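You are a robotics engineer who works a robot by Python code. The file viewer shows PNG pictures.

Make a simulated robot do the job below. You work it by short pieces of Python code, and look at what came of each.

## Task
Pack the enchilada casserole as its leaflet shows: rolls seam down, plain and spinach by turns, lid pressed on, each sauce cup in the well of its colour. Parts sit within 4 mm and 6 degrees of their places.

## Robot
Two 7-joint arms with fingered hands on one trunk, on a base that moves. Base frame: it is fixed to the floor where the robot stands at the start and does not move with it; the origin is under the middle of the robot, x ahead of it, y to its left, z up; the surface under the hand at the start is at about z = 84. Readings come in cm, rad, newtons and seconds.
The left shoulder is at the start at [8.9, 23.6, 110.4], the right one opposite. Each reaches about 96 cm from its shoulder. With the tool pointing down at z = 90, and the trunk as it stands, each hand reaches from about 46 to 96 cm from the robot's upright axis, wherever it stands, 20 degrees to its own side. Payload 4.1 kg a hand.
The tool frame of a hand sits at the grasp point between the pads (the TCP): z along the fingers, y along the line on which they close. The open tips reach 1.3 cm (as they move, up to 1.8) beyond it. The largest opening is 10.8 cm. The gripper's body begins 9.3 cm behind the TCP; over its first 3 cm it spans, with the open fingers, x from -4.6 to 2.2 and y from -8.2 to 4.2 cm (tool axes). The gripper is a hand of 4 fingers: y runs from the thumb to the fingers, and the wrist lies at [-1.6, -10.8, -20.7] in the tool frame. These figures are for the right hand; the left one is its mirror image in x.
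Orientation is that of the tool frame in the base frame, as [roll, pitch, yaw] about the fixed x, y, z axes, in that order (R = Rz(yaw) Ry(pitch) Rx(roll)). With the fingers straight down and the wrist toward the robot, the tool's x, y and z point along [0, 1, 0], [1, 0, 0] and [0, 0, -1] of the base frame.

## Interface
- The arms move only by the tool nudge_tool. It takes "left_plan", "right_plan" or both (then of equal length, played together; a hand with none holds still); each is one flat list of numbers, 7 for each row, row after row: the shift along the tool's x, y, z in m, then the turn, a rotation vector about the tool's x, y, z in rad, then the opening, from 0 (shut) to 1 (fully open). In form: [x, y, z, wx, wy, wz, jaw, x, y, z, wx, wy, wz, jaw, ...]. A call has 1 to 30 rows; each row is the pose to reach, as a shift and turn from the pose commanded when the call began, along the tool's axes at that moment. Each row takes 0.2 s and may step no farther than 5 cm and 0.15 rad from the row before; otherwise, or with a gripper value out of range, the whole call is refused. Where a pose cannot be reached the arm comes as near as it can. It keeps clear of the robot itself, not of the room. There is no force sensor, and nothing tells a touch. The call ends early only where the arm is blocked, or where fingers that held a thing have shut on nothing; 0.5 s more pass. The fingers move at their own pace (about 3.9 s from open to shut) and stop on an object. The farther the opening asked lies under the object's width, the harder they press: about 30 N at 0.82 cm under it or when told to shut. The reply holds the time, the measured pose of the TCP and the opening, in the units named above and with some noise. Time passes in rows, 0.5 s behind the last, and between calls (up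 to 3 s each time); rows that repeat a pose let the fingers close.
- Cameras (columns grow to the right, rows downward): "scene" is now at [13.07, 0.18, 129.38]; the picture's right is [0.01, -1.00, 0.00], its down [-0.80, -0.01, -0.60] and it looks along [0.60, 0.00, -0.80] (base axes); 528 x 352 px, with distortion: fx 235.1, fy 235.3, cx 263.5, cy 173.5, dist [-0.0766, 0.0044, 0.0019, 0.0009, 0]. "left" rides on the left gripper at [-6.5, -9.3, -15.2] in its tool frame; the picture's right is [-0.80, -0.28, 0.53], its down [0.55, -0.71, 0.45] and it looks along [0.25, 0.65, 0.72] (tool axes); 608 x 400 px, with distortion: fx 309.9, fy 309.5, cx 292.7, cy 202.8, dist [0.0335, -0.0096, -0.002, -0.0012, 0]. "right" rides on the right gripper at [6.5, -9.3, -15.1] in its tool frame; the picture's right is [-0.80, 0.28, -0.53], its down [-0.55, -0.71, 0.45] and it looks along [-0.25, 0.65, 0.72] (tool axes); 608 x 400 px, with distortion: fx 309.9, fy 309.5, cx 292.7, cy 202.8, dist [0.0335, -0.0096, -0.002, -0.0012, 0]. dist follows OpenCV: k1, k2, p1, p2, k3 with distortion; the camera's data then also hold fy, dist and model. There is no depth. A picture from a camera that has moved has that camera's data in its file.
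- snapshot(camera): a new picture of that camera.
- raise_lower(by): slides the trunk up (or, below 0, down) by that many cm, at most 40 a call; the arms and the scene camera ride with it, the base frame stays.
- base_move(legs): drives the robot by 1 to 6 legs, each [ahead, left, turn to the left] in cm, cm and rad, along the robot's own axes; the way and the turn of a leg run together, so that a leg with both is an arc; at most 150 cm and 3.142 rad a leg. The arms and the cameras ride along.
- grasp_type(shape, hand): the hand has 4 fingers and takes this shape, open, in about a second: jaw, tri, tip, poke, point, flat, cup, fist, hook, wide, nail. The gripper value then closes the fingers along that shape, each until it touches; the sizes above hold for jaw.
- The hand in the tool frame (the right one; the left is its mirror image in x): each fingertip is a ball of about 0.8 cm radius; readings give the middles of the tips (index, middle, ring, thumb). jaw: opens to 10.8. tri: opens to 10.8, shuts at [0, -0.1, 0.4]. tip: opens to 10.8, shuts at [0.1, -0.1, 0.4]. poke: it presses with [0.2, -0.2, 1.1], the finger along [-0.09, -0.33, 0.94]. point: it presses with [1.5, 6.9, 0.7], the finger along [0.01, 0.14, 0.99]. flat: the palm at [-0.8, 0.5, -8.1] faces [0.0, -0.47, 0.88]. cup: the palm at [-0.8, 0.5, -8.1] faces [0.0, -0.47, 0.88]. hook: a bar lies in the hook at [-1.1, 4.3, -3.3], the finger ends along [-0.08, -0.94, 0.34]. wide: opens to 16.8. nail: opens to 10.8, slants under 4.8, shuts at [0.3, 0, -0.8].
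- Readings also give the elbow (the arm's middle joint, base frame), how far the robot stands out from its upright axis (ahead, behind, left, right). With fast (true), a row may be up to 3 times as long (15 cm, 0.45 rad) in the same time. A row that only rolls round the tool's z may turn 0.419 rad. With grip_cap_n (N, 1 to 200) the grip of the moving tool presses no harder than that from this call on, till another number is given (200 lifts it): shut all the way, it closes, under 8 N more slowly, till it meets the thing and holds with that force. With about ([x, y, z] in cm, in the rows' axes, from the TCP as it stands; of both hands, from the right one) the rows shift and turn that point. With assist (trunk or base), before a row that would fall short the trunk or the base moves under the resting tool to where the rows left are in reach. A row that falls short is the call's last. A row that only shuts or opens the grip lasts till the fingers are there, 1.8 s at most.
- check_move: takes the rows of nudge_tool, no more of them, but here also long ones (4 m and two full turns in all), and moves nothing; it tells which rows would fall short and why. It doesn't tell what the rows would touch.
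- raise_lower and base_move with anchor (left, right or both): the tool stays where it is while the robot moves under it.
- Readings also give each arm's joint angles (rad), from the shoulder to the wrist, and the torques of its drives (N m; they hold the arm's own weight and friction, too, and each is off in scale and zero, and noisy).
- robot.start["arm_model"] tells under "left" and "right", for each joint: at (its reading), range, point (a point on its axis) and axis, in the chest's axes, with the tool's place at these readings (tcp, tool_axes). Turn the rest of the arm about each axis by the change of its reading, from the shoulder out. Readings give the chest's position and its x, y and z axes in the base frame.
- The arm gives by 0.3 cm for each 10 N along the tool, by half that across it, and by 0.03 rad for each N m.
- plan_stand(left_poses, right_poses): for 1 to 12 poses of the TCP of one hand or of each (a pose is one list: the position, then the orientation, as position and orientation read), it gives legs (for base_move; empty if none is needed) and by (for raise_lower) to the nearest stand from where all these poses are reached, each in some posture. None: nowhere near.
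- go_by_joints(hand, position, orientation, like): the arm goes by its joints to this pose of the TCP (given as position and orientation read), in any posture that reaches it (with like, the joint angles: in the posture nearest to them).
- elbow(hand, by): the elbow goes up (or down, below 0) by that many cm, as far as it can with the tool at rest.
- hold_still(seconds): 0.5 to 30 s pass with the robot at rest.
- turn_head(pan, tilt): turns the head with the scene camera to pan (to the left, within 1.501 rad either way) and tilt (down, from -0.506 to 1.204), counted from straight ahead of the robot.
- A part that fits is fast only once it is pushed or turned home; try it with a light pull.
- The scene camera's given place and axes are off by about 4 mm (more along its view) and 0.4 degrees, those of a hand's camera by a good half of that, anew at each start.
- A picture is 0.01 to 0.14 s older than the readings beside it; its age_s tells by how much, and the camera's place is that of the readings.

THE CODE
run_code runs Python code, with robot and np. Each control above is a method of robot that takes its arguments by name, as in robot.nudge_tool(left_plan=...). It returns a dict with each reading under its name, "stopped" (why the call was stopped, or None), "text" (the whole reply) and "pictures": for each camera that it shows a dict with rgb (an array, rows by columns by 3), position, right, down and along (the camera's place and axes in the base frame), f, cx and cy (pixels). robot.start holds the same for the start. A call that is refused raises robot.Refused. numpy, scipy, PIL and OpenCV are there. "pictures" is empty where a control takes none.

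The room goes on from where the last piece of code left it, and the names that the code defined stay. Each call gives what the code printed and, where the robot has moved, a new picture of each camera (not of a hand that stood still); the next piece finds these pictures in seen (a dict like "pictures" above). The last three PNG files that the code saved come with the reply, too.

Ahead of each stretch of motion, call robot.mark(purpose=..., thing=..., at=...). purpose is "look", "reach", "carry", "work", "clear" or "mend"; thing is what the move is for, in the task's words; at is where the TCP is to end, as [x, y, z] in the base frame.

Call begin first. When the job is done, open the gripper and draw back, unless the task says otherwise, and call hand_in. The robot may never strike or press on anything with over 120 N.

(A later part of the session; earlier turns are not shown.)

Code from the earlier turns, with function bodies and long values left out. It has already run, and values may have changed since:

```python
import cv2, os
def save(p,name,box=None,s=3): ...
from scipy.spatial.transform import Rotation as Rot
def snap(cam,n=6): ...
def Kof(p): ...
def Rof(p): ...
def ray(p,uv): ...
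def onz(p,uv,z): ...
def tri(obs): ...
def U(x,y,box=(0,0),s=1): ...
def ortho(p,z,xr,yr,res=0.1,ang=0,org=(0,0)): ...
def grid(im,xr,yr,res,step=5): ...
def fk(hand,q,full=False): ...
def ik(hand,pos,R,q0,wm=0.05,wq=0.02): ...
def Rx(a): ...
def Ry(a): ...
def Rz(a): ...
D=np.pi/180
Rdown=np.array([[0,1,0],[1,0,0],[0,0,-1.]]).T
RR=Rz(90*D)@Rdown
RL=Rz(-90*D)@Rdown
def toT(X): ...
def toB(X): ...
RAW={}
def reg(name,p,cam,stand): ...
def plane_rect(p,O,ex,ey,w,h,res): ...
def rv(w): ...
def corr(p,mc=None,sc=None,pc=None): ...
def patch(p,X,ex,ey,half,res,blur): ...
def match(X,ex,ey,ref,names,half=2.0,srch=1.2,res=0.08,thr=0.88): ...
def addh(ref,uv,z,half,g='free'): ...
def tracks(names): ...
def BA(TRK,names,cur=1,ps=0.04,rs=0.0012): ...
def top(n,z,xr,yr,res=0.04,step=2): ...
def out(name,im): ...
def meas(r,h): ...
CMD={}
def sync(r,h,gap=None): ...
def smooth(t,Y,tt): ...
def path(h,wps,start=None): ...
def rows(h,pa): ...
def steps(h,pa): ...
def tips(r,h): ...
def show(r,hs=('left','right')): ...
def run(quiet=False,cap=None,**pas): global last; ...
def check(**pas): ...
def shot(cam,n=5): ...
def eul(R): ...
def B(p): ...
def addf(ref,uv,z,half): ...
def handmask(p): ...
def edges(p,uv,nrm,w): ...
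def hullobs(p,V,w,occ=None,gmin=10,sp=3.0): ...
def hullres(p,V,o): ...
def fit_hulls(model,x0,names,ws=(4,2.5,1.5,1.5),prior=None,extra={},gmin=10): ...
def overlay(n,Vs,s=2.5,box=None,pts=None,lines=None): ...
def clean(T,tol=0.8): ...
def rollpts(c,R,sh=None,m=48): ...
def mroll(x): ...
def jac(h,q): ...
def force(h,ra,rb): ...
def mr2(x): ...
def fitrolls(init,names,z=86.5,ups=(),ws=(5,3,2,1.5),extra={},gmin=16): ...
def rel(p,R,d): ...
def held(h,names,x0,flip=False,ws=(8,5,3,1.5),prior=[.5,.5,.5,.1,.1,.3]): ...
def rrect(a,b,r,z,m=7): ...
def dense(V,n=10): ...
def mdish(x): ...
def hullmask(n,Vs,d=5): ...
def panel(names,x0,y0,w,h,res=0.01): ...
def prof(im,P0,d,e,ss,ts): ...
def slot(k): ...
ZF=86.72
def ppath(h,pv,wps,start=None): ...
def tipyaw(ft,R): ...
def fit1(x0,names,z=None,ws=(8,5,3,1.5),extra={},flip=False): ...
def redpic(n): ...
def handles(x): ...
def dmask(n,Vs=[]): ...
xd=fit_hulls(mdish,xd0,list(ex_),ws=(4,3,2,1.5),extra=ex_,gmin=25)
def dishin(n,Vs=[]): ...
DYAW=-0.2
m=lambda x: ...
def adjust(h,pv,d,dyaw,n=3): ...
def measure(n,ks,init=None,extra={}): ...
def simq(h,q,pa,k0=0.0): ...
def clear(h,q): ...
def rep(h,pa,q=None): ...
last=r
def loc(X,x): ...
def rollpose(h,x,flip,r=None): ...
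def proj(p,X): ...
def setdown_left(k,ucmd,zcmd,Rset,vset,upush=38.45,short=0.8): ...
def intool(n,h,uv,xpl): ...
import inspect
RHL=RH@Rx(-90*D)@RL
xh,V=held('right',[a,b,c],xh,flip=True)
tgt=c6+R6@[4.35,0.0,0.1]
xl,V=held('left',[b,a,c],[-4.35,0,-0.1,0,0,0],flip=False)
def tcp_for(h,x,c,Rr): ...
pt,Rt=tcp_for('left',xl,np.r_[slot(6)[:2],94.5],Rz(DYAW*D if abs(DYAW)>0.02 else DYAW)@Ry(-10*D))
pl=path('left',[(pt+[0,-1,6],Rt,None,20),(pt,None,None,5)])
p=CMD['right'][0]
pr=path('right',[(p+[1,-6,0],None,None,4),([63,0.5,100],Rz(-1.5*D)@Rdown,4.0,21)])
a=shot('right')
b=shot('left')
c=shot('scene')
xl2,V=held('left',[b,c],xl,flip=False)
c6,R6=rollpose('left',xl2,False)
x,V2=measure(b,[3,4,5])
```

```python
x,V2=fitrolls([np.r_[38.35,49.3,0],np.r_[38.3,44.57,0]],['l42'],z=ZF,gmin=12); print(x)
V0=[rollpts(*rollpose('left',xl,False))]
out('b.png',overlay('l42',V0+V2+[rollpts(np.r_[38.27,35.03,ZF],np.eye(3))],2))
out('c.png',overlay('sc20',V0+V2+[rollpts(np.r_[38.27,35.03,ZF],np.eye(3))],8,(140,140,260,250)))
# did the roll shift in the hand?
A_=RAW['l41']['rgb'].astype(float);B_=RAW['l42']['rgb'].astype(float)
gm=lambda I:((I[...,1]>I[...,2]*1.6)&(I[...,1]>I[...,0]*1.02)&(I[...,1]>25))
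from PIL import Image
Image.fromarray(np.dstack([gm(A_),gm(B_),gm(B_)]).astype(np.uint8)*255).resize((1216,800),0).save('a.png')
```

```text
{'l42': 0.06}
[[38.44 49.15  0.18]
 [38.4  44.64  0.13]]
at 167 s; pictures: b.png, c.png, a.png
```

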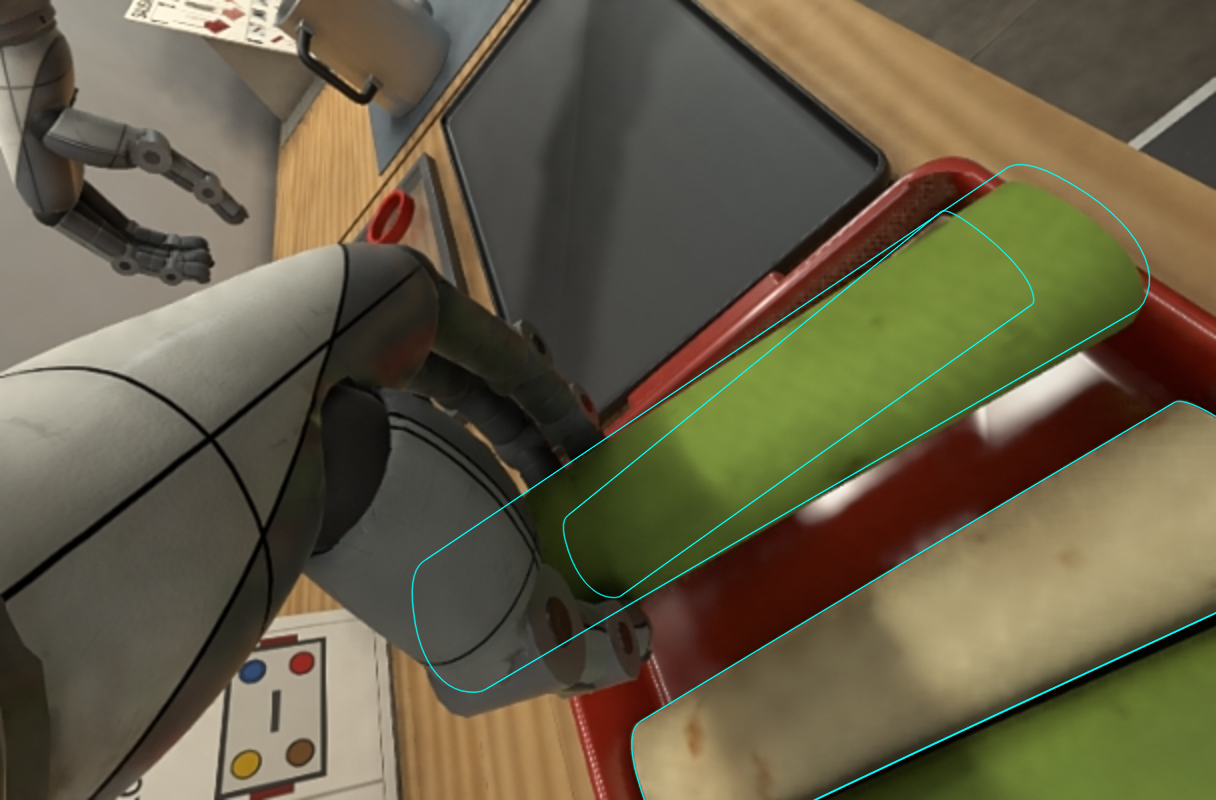

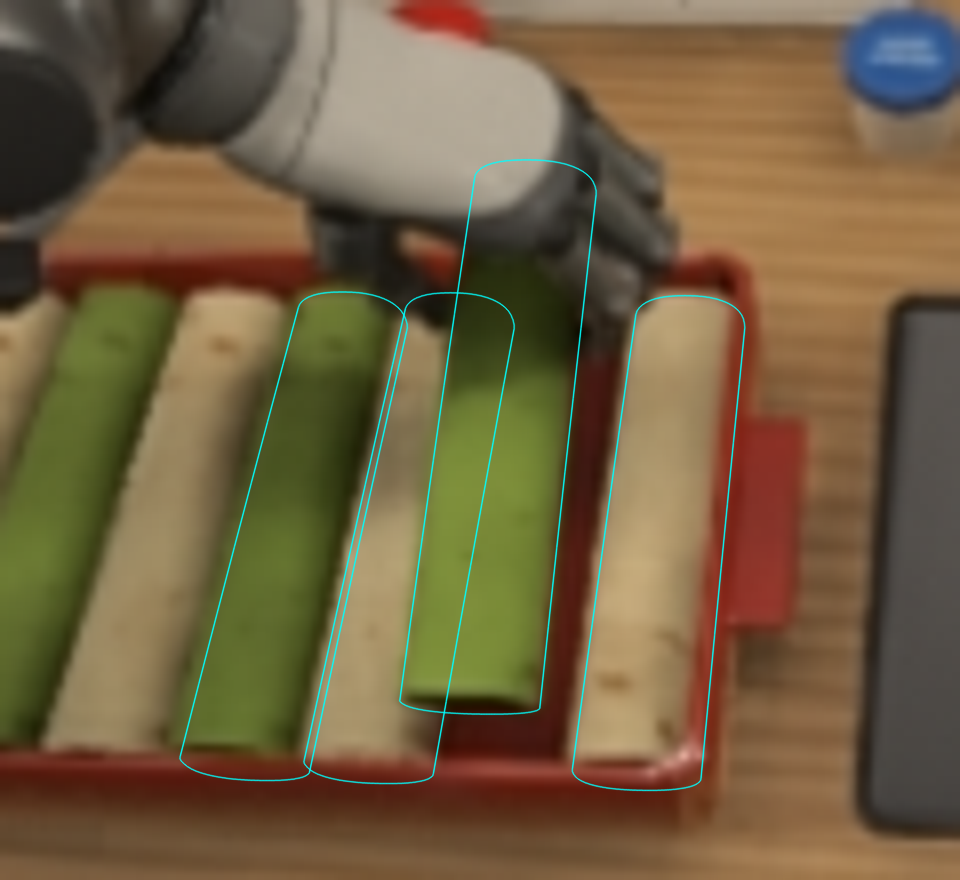

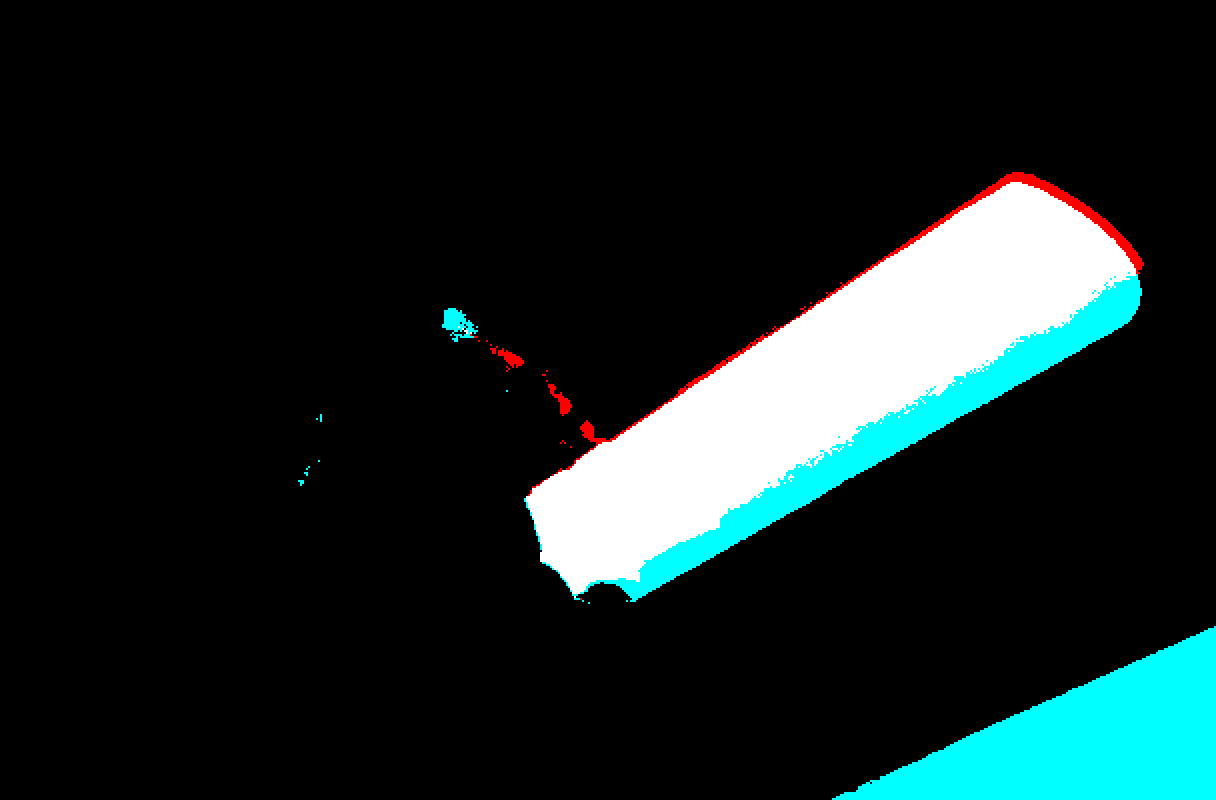

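```python
xl3,V=held('left',['l42'],[-4.33,0.07,0.02,0.14,-1.2,0],prior=[5,5,5,.3,.1,.5]); print(xl3)
Rr=Rz(0.0*D)@Ry(-11.5*D)
c=np.array([28.75,39.82,ZF-1.8+0.1])+Rr@[9.72,0,1.8]
pt,Rt=tcp_for('left',xl3,c,Rr); pt=pt+[0.18,0.15,0.15]; print(c,pt)
robot.mark(purpose='carry',thing='spinach roll (sixth from the left)',at=B(pt))
r0=last
run(left=path('left',[(pt+[0,0,3.5],Rt,None,3),(pt,None,None,6)]))
print(tips(last,'left')); print(force('left',r0,last))
b=shot('left'); xl4,V=held('left',[b],xl3,prior=[5,5,5,.3,.1,.5]); print(xl4); c6,R6=rollpose('left',xl4,False); print(c6,Rot.from_matrix(R6).as_euler('xyz')/D, c6+R6@[-9.72,0,-1.8])
x,V2=fitrolls([np.r_[38.35,44.6,0]],[b],z=ZF,gmin=12); print(x)
out('b.png',overlay(b,V+V2,2))
```

```text
{'l42': 0.11}
[-4.17  0.13  0.02  0.21 -1.56 -0.15]
[37.92 39.82 88.72] [42.21 39.83 89.57]
t 168.9 stopped None chest [ -9.35  22.12 129.57]
left p [42.11 39.55 89.48] err [-0.1  -0.28 -0.09] rot err [-0.27  0.09  0.17] gap 4.02 elbow [ 15.83  74.83 112.28]
   q [ 0.53  0.99 -0.84  2.13  1.25 -0.97 -0.63] tips [[-0.95, 2.75, 0.34], [0.92, 2.76, 0.39], [2.89, 2.81, 0.02], [0.16, -3.02, 0.35]]
[[41.23 36.8  88.99]
 [43.09 36.79 89.26]
 [44.96 36.74 89.96]
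 [42.33 42.57 89.16]]
[ 1.74 -0.07  1.83]
shot l43
{'l43': 0.07}
[-4.31  0.31  0.01 -0.83 -1.67  0.24]
[37.87 39.86 88.75] [  0.29 -11.53  -0.84] [28.71 40.   85.04]
{'l43': 0.07}
[[38.35 44.65  0.21]]
at 169 s; pictures: scene, left, b.png
```

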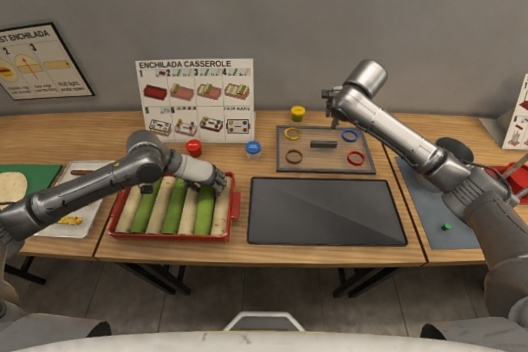

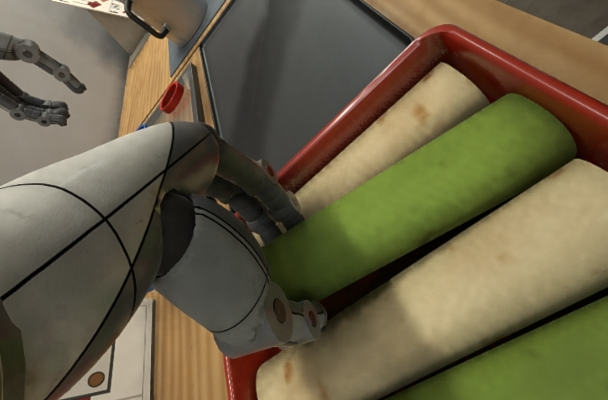

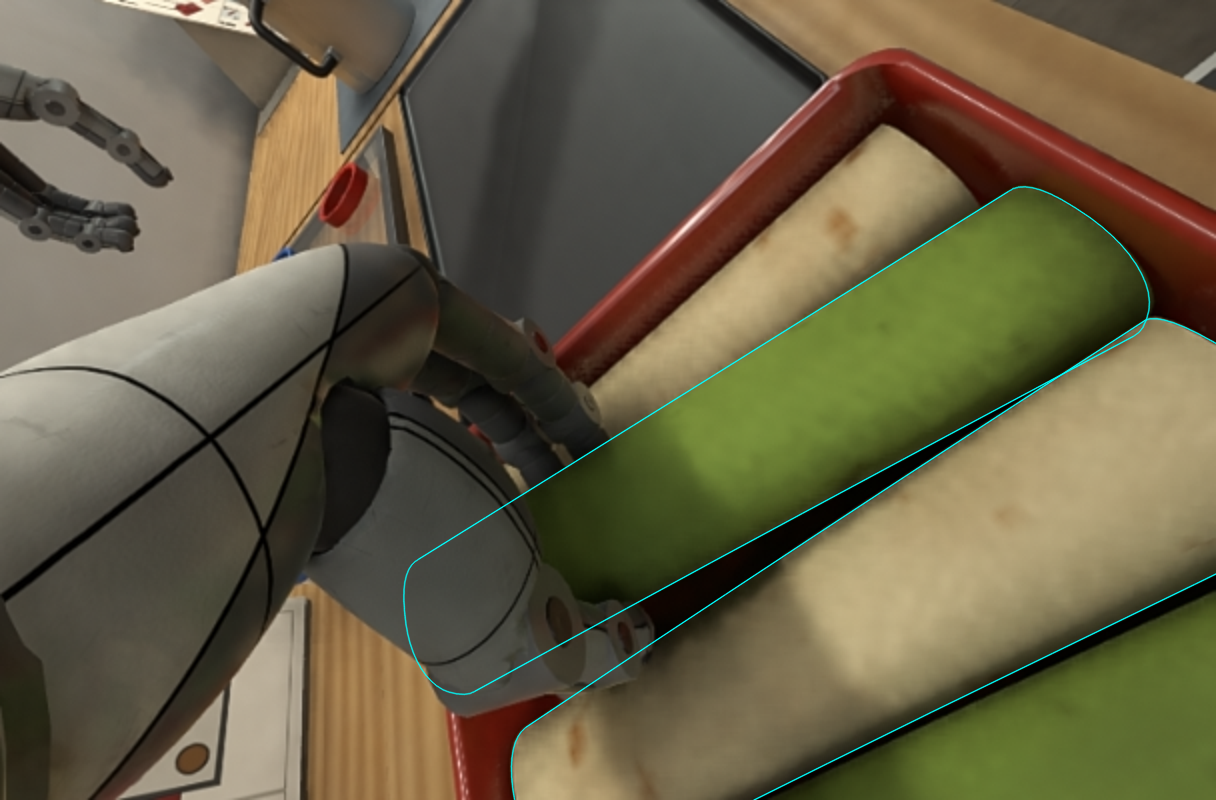

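```python
p=CMD['left'][0]
robot.mark(purpose='clear',thing='spinach roll (sixth from the left)',at=B(p+[0,0.1,-0.05]))
pa=path('left',[(p+[0,0.1,-0.05],None,None,4)])
for w,g in zip(pa,[0,4.0,4.4,4.85]): w[2]=g
run(left=pa)
b=shot('left')
x6,V=fit1([38.4,39.8,0,0],[b]); print(x6)
x5,V2=fit1([38.35,44.6,0,0],[b]); print(x5)
out('b.png',overlay(b,V+V2+[rollpts(np.r_[38.27,35.03,ZF],np.eye(3))],2))
```

```text
t 170.6 stopped None chest [ -9.45  22.14 129.68]
left p [41.96 39.92 89.63] err [-0.25 -0.01  0.11] rot err [-0.15  0.09  0.19] gap 4.82 elbow [ 15.67  75.21 112.29]
   q [ 0.53  0.99 -0.84  2.13  1.25 -0.97 -0.62] tips [[-0.98, 2.96, 0.39], [0.88, 3.23, 0.43], [2.77, 3.2, -0.02], [0.21, -3.27, 0.31]]
shot l44
{'l44': 0.18}
[38.14 39.74 -0.04 12.12]
{'l44': 0.14}
[38.33 44.53  0.08 -1.37]
at 171 s; pictures: scene, left, b.png
```

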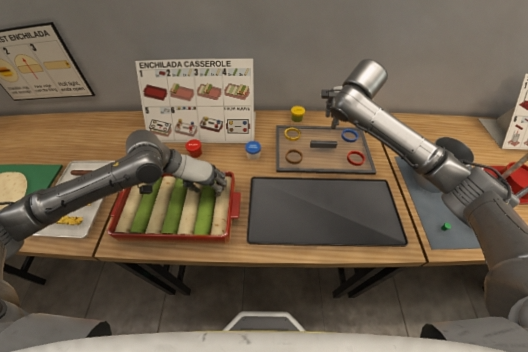

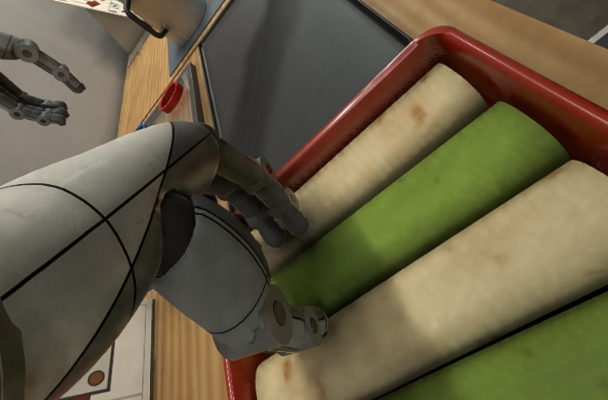

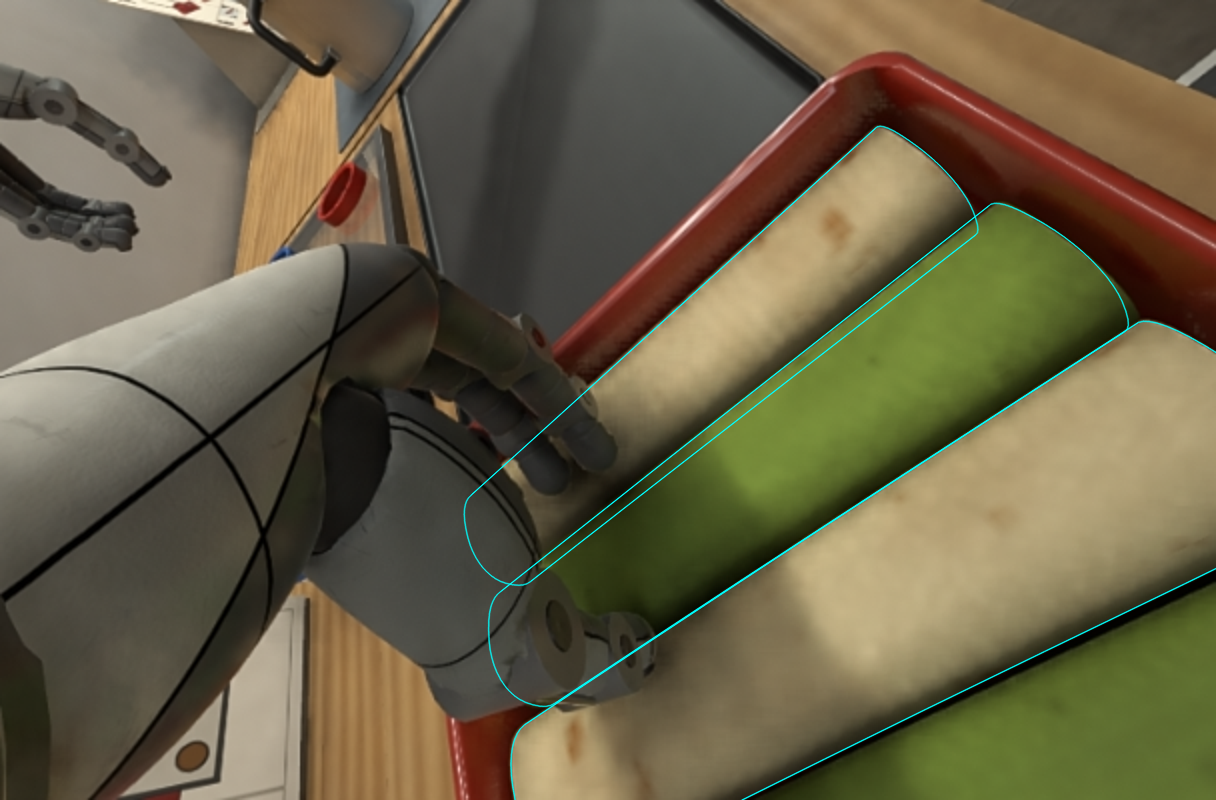

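```python
p=CMD['left'][0]
pl=path('left',[(p+[0,0,2],None,None,2),([43,45,102],Rx(12*D)@RL,None,7)])
rep('left',pl)
robot.mark(purpose='clear',thing='spinach roll (sixth from the left)',at=B(pl[-1][0]))
run(left=pl)
b=shot('left'); c=shot('scene')
x,V=measure(b,[3,4,5,6,7]); out('b.png',overlay(b,V,2))
```

```text
left q [ 0.84  1.12 -0.77  2.14  1.61 -1.34 -0.48] elbow [ 20.68  76.09 121.91] margin 0.32 err 0.000 clear 16.1
t 172.9 stopped None chest [ -9.42  22.22 129.8 ]
left p [ 42.89  44.97 102.06] err [-0.11 -0.03  0.06] rot err [-0.45  0.   -0.11] gap 4.91 elbow [ 20.59  76.31 121.61]
   q [ 0.82  1.12 -0.77  2.15  1.59 -1.32 -0.49] tips [[-0.93, 3.21, 0.32], [0.88, 3.23, 0.43], [2.79, 3.36, 0.04], [0.21, -3.27, 0.31]]
shot l45
shot sc21
{'l45R': 0.09}
{'l45': 0.08}
dish [38.43 49.13 -0.07 -0.14]
slot 3 abs [38.38 53.93 -0.36] off [-0.06  0.1 ] yaw -0.3
slot 4 abs [38.5  49.41 -0.3 ] off [0.07 0.28] yaw -0.2
slot 5 abs [38.4  44.58 -0.02] off [-0.03  0.15] yaw 0.1
slot 6 abs [38.22 39.84 -0.67] off [-0.2   0.11] yaw -0.6
slot 7 abs [38.38 34.94 -0.19] off [-0.04 -0.09] yaw -0.1
at 173 s; pictures: scene, left, b.png
```

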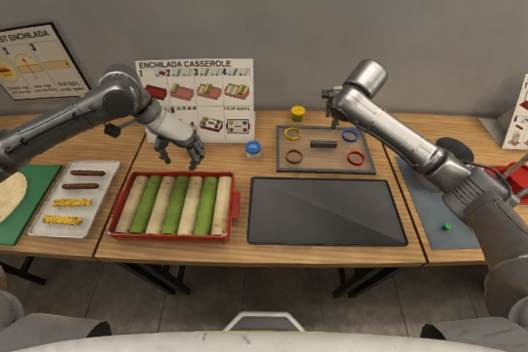

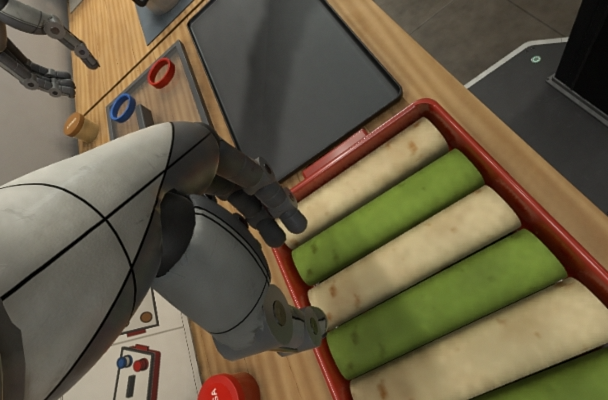

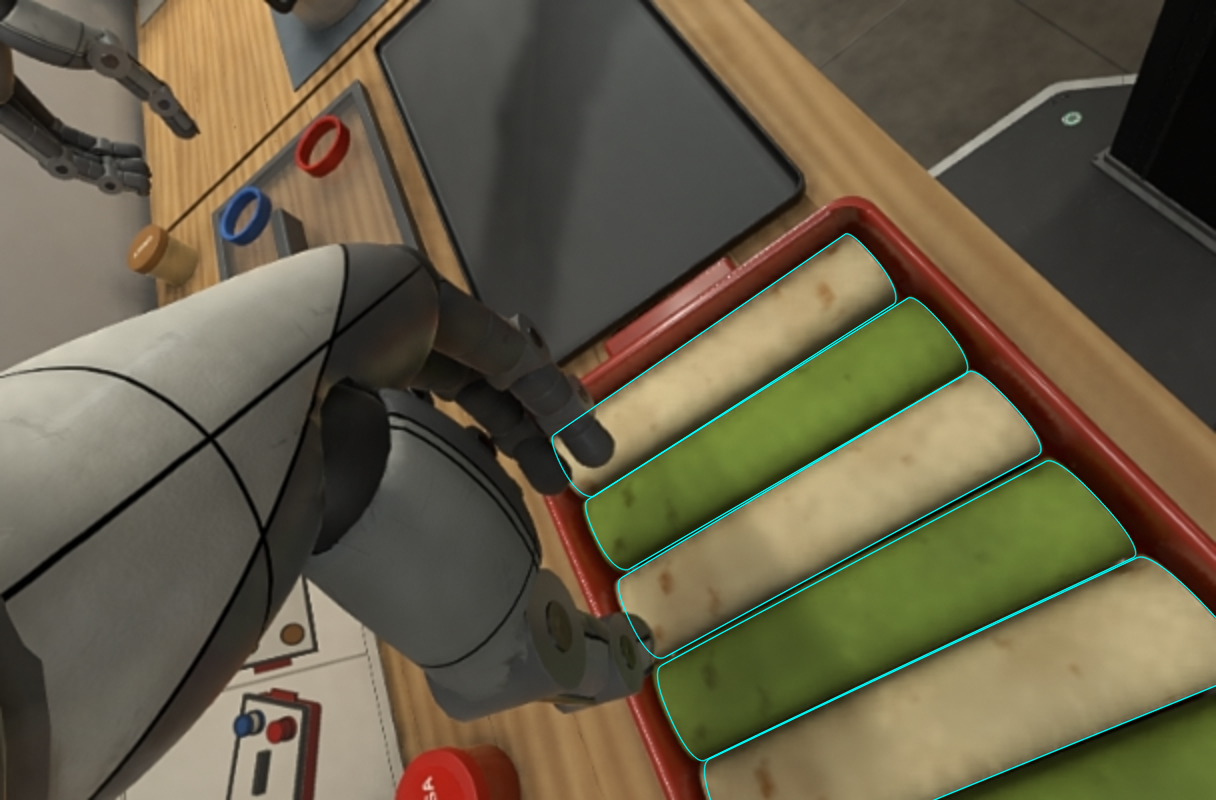

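```python
im=top('l45',ZF+1.75,(26,51),(31,62),0.03,5) 
out('a.png',im) if im is not None else None
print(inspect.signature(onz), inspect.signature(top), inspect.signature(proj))
c=corr('l45')
def spot(n,x,y,r=5):
    I=RAW[n]['rgb'].astype(float); g=cv2.GaussianBlur(I[...,1]+I[...,2],(0,0),0.8); bg=cv2.medianBlur((g/2).astype(np.uint8),15)*2.
    d=np.clip(1-g/bg-0.05,0,None); yy,xx=np.mgrid[:I.shape[0],:I.shape[1]]
    for _ in range(3):
        w=d**2*(((xx-x)**2+(yy-y)**2)<r*r); x,y=(w*xx).sum()/w.sum(),(w*yy).sum()/w.sum()
    return x,y
import cv2
for k,(px,py) in zip([6,5,4,3],[(628,496),(666,581),(710,676),(765,778)]):
    s_=spot('l45',px/2-.25,py/2-.25,6); P=onz(c,s_,ZF+1.75); print(k,P,P[:2]-slot(k)[:2])
for k,(px,py) in zip([6,5,4,3],[(849,376),(907,459),(982,555),(1075,669)]):
    s_=spot('l45',px/2-.25,py/2-.25,3); P=onz(c,s_,ZF+1.8); print(k,P,P[:2]-slot(k)[:2])
```

```text
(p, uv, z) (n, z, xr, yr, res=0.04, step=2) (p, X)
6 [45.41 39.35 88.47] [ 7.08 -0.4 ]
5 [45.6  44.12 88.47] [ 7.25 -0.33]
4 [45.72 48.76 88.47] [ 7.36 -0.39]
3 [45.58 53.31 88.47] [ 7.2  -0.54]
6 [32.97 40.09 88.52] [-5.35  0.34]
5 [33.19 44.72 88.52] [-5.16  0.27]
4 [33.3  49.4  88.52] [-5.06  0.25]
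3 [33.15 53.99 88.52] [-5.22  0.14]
at 173 s; pictures: a.png
```

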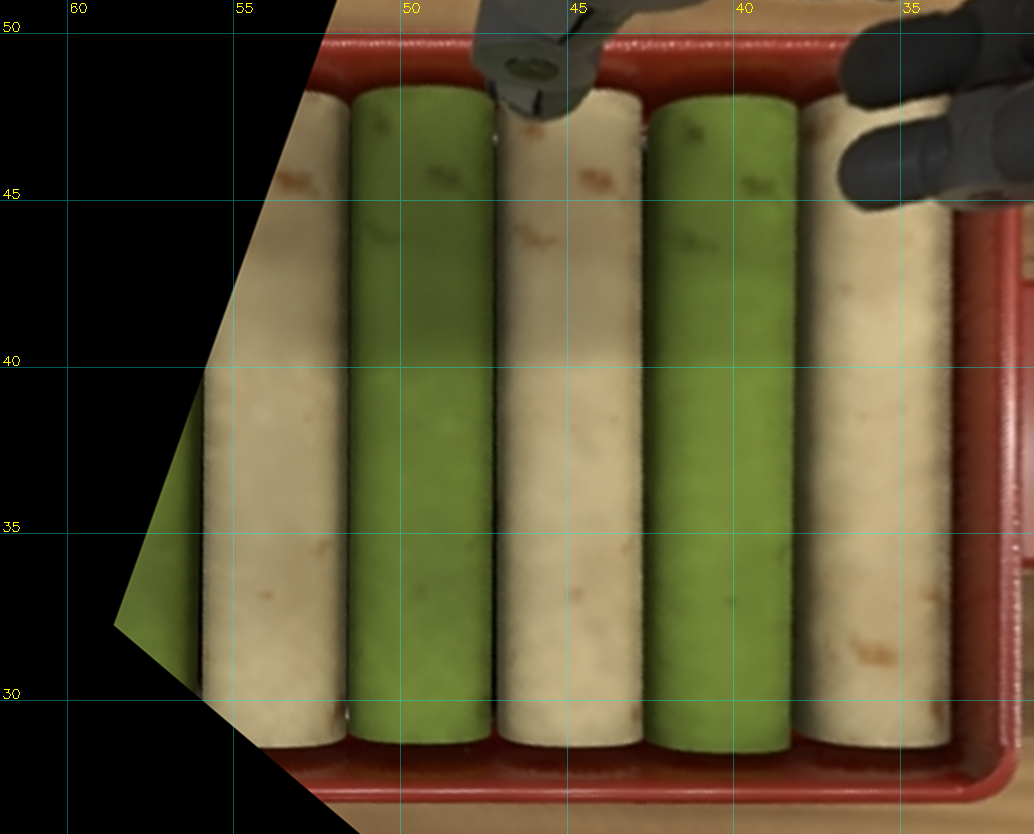

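```python
LP=np.array([[67.5,68.3,84.5],[67.5,26.6,84.5],[82,26.6,111],[82,68.3,111]])
ctr=LP.mean(0)
res=[]
for n in RAW:
    if n.endswith('R'): continue
    try:
        c=corr(n); pts=np.array([LP[0]*(1-a)*(1-b)+LP[1]*a*(1-b)+LP[2]*a*b+LP[3]*(1-a)*b for a in (.15,.4,.6,.85) for b in (.25,.65)])
        z=(pts-c['position'])@c['along']; uv=proj(c,pts); Hh,Ww=c['rgb'].shape[:2]
        ok=(z>5)&(uv[:,0]>0)&(uv[:,0]<Ww)&(uv[:,1]>0)&(uv[:,1]<Hh)&(z/np.linalg.norm(pts-c['position'],axis=1)>0.55)
        if ok.any(): res.append((round(float(z[ok].mean())),n,''.join(str(int(o)) for o in ok)))
    except Exception as e: pass
print(sorted(res))
```

```text
[(31, 'r0', '00001011'), (33, 'l43', '00000010'), (33, 'l44', '00000010'), (34, 'l24', '00001010'), (35, 'l34', '00000010'), (36, 'l21', '00001010'), (36, 'l42', '00000010'), (37, 'l16', '00101000'), (37, 'l27', '00000010'), (37, 'l38', '00000010'), (37, 'r17', '10101000'), (38, 'l45', '00001010'), (38, 'l7', '00101010'), (38, 'r1', '00001111'), (39, 'r2', '00000011'), (40, 'l13', '00001010'), (41, 'l8', '00000010'), (45, 'l30', '00101010'), (45, 'l31', '00101010'), (46, 'r11', '10101010'), (47, 'l0', '11111110'), (49, 'r12', '11101010'), (51, 'r13', '11111010'), (53, 'l1', '11111111'), (53, 'l2', '11111111'), (55, 'r15', '11111110'), (60, 'r22', '11111010'), (62, 'r21', '11111111'), (69, 'r3', '11111111'), (69, 'r4', '11111111'), (69, 'r5', '11111111'), (69, 'r6', '11111111'), (69, 'r7', '11111111'), (69, 'r8', '11111111'), (69, 'r9', '11111111'), (70, 'sc0', '11111111'), (76, 'r10', '11111111'), (77, 'sc10', '11111111'), (77, 'sc2', '11111111'), (77, 'sc3', '11111111'), (77, 'sc4', '11111111'), (77, 'sc5', '11111111'), (77, 'sc6', '11111111'), (77, 'sc7', '11111111'), (77, 'sc8', '11111111'), (77, 'sc9', '11111111'), (78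, 'r16', '11111111'), (78, 'sc1', '11111111'), (85, 'sc11', '11111111'), (85, 'sc12', '11111111'), (85, 'sc13', '11111111'), (85, 'sc14', '11111111'), (85, 'sc15', '11111111'), (85, 'sc16', '11111111'), (85, 'sc17', '11111111'), (85, 'sc18', '11111111'), (85, 'sc19', '11111111'), (85, 'sc20', '11111111'), (85, 'sc21', '11111111')]
at 173 s; pictures: none, as the robot has not moved
```

```python
save(RAW['l0'],'a.png',None,2); save(RAW['l1'],'b.png',None,2); save(RAW['l30'],'c.png',None,2)
```

```text
at 173 s; pictures: a.png, b.png, c.png
```

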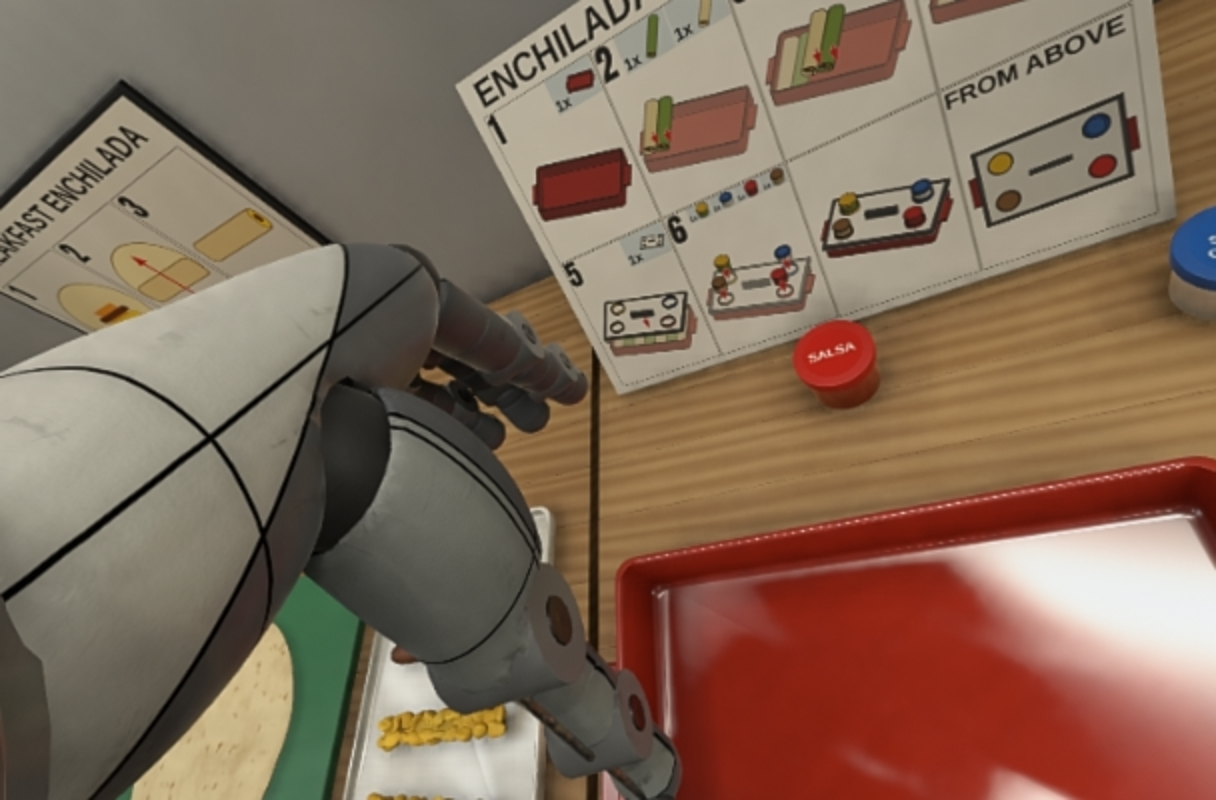

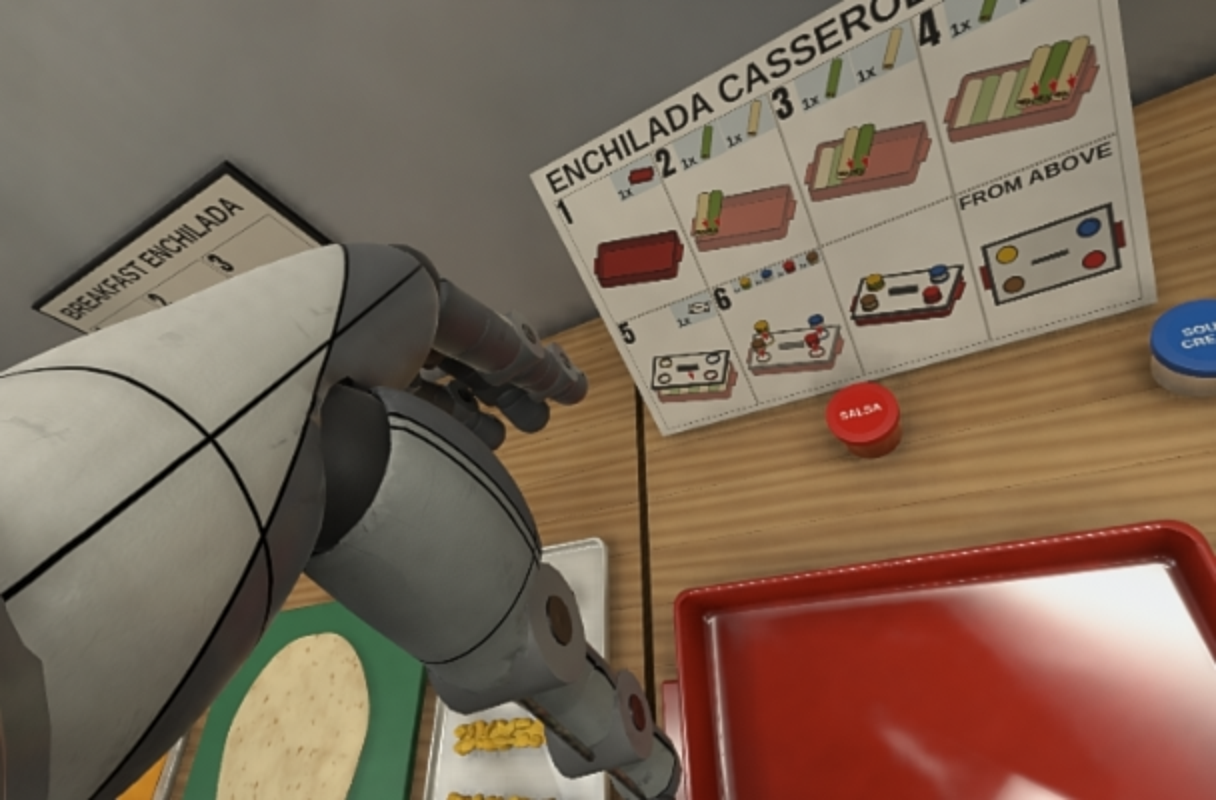

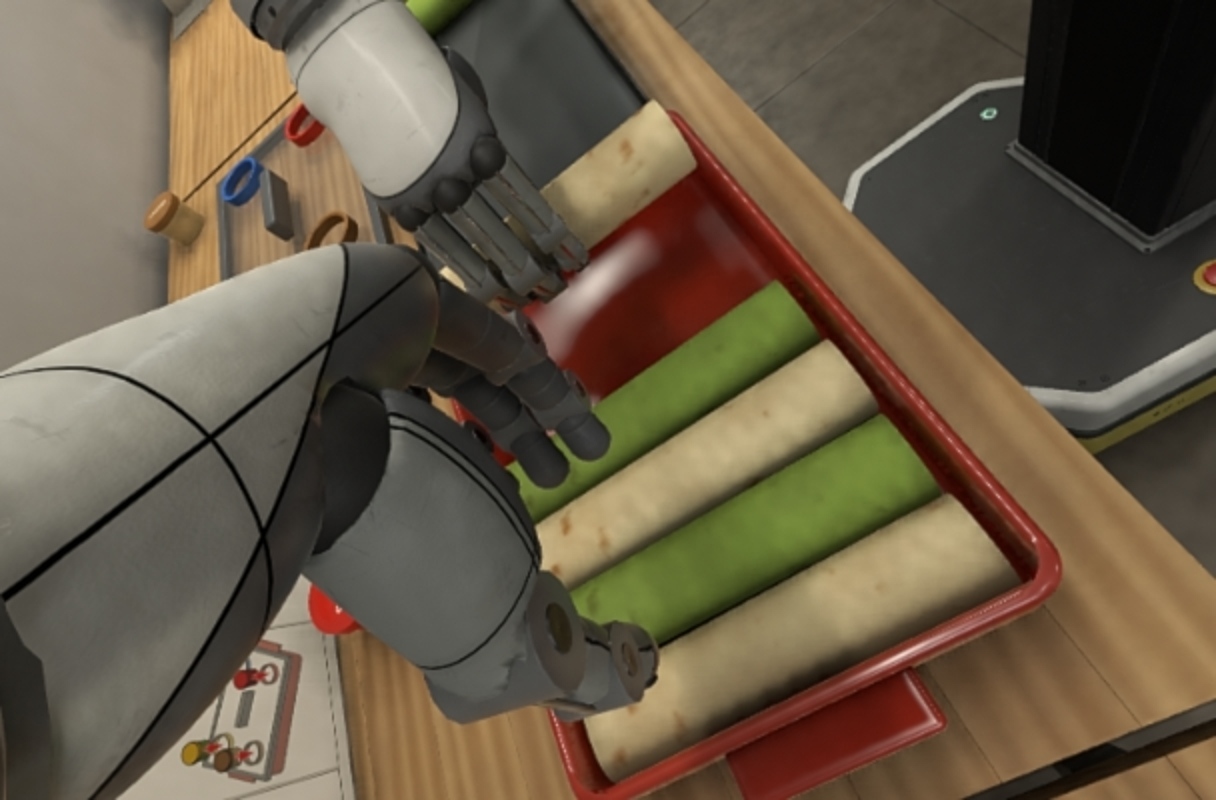

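```python
res=[]
pts=np.array([[76.8,17,85],[75.9,-17.5,85],[53.5,-17,85],[54.3,17.6,85],[64.7,0.5,87]])
for n in RAW:
    if n.endswith('R'): continue
    c=corr(n); z=(pts-c['position'])@c['along']; uv=proj(c,pts); Hh,Ww=c['rgb'].shape[:2]
    ok=(z>5)&(uv[:,0]>0)&(uv[:,0]<Ww)&(uv[:,1]>0)&(uv[:,1]<Hh)&(z/np.linalg.norm(pts-c['position'],axis=1)>0.55)
    if ok.any() and n[0]!='s': res.append((round(float(z[ok].mean())),n,''.join(str(int(o)) for o in ok),round(float(c['position'][2]))))
print(sorted(res))
save(RAW['r25'],'a.png',(0,90,400,400),3); save(RAW['l38'],'b.png',(0,0,200,180),5); save(RAW['l44'],'c.png',(120,50,240,140),9)
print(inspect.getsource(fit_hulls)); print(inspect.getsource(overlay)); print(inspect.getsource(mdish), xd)
```

```text
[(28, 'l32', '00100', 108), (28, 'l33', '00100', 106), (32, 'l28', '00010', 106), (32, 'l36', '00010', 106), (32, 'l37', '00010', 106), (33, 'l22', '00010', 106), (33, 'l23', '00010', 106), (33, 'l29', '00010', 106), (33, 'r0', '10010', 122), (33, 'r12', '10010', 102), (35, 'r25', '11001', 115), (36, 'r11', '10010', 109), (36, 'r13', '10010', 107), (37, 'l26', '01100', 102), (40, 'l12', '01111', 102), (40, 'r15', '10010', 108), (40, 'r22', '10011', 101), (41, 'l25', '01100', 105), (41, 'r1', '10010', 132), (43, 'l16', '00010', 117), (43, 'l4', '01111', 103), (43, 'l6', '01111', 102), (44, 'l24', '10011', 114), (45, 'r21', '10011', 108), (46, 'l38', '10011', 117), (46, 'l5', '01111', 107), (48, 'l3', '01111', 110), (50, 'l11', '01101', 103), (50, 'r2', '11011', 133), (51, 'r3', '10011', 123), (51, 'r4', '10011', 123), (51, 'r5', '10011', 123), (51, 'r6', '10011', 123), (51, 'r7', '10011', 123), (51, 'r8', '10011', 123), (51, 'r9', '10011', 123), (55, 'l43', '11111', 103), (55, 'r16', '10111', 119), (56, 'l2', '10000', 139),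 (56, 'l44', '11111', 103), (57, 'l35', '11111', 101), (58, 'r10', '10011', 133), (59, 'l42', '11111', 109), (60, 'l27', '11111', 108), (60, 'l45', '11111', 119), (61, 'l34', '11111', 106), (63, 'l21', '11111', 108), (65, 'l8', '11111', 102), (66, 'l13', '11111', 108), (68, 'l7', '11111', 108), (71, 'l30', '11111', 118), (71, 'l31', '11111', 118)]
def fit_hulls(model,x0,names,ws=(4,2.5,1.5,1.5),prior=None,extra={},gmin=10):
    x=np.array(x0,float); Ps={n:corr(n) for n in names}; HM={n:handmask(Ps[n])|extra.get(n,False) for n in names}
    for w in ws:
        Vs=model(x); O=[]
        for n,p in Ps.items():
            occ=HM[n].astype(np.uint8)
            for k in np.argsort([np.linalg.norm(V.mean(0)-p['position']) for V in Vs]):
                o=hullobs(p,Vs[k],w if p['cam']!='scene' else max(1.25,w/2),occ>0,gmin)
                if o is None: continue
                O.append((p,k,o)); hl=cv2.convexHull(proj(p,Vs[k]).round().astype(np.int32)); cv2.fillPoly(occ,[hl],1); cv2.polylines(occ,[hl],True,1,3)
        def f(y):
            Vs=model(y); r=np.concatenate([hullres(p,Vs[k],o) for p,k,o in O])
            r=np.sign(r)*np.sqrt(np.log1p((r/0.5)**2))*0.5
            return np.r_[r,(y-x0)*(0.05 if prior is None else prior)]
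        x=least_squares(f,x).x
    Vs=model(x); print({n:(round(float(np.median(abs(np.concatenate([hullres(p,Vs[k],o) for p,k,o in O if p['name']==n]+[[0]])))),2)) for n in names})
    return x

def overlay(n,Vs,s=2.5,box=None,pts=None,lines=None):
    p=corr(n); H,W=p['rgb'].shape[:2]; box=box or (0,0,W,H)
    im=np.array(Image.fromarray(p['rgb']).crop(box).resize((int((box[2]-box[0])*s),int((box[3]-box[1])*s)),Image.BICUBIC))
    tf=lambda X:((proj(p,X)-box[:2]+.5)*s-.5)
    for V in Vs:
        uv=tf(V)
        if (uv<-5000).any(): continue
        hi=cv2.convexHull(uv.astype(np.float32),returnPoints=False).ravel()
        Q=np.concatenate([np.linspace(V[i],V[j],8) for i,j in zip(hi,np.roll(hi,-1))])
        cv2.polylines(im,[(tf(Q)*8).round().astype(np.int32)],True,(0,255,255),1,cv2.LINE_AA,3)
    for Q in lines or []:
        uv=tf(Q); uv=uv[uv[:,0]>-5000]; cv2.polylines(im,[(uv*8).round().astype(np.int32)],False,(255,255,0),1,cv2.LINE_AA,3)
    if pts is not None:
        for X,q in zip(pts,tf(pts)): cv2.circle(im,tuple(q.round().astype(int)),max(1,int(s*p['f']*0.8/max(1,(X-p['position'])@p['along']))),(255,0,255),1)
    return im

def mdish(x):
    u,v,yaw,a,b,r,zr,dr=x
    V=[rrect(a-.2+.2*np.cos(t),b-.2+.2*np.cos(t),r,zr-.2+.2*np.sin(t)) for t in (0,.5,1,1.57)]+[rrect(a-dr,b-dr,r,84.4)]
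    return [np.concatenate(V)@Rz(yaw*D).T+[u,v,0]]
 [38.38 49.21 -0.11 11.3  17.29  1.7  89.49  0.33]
at 173 s; pictures: a.png, b.png, c.png
```

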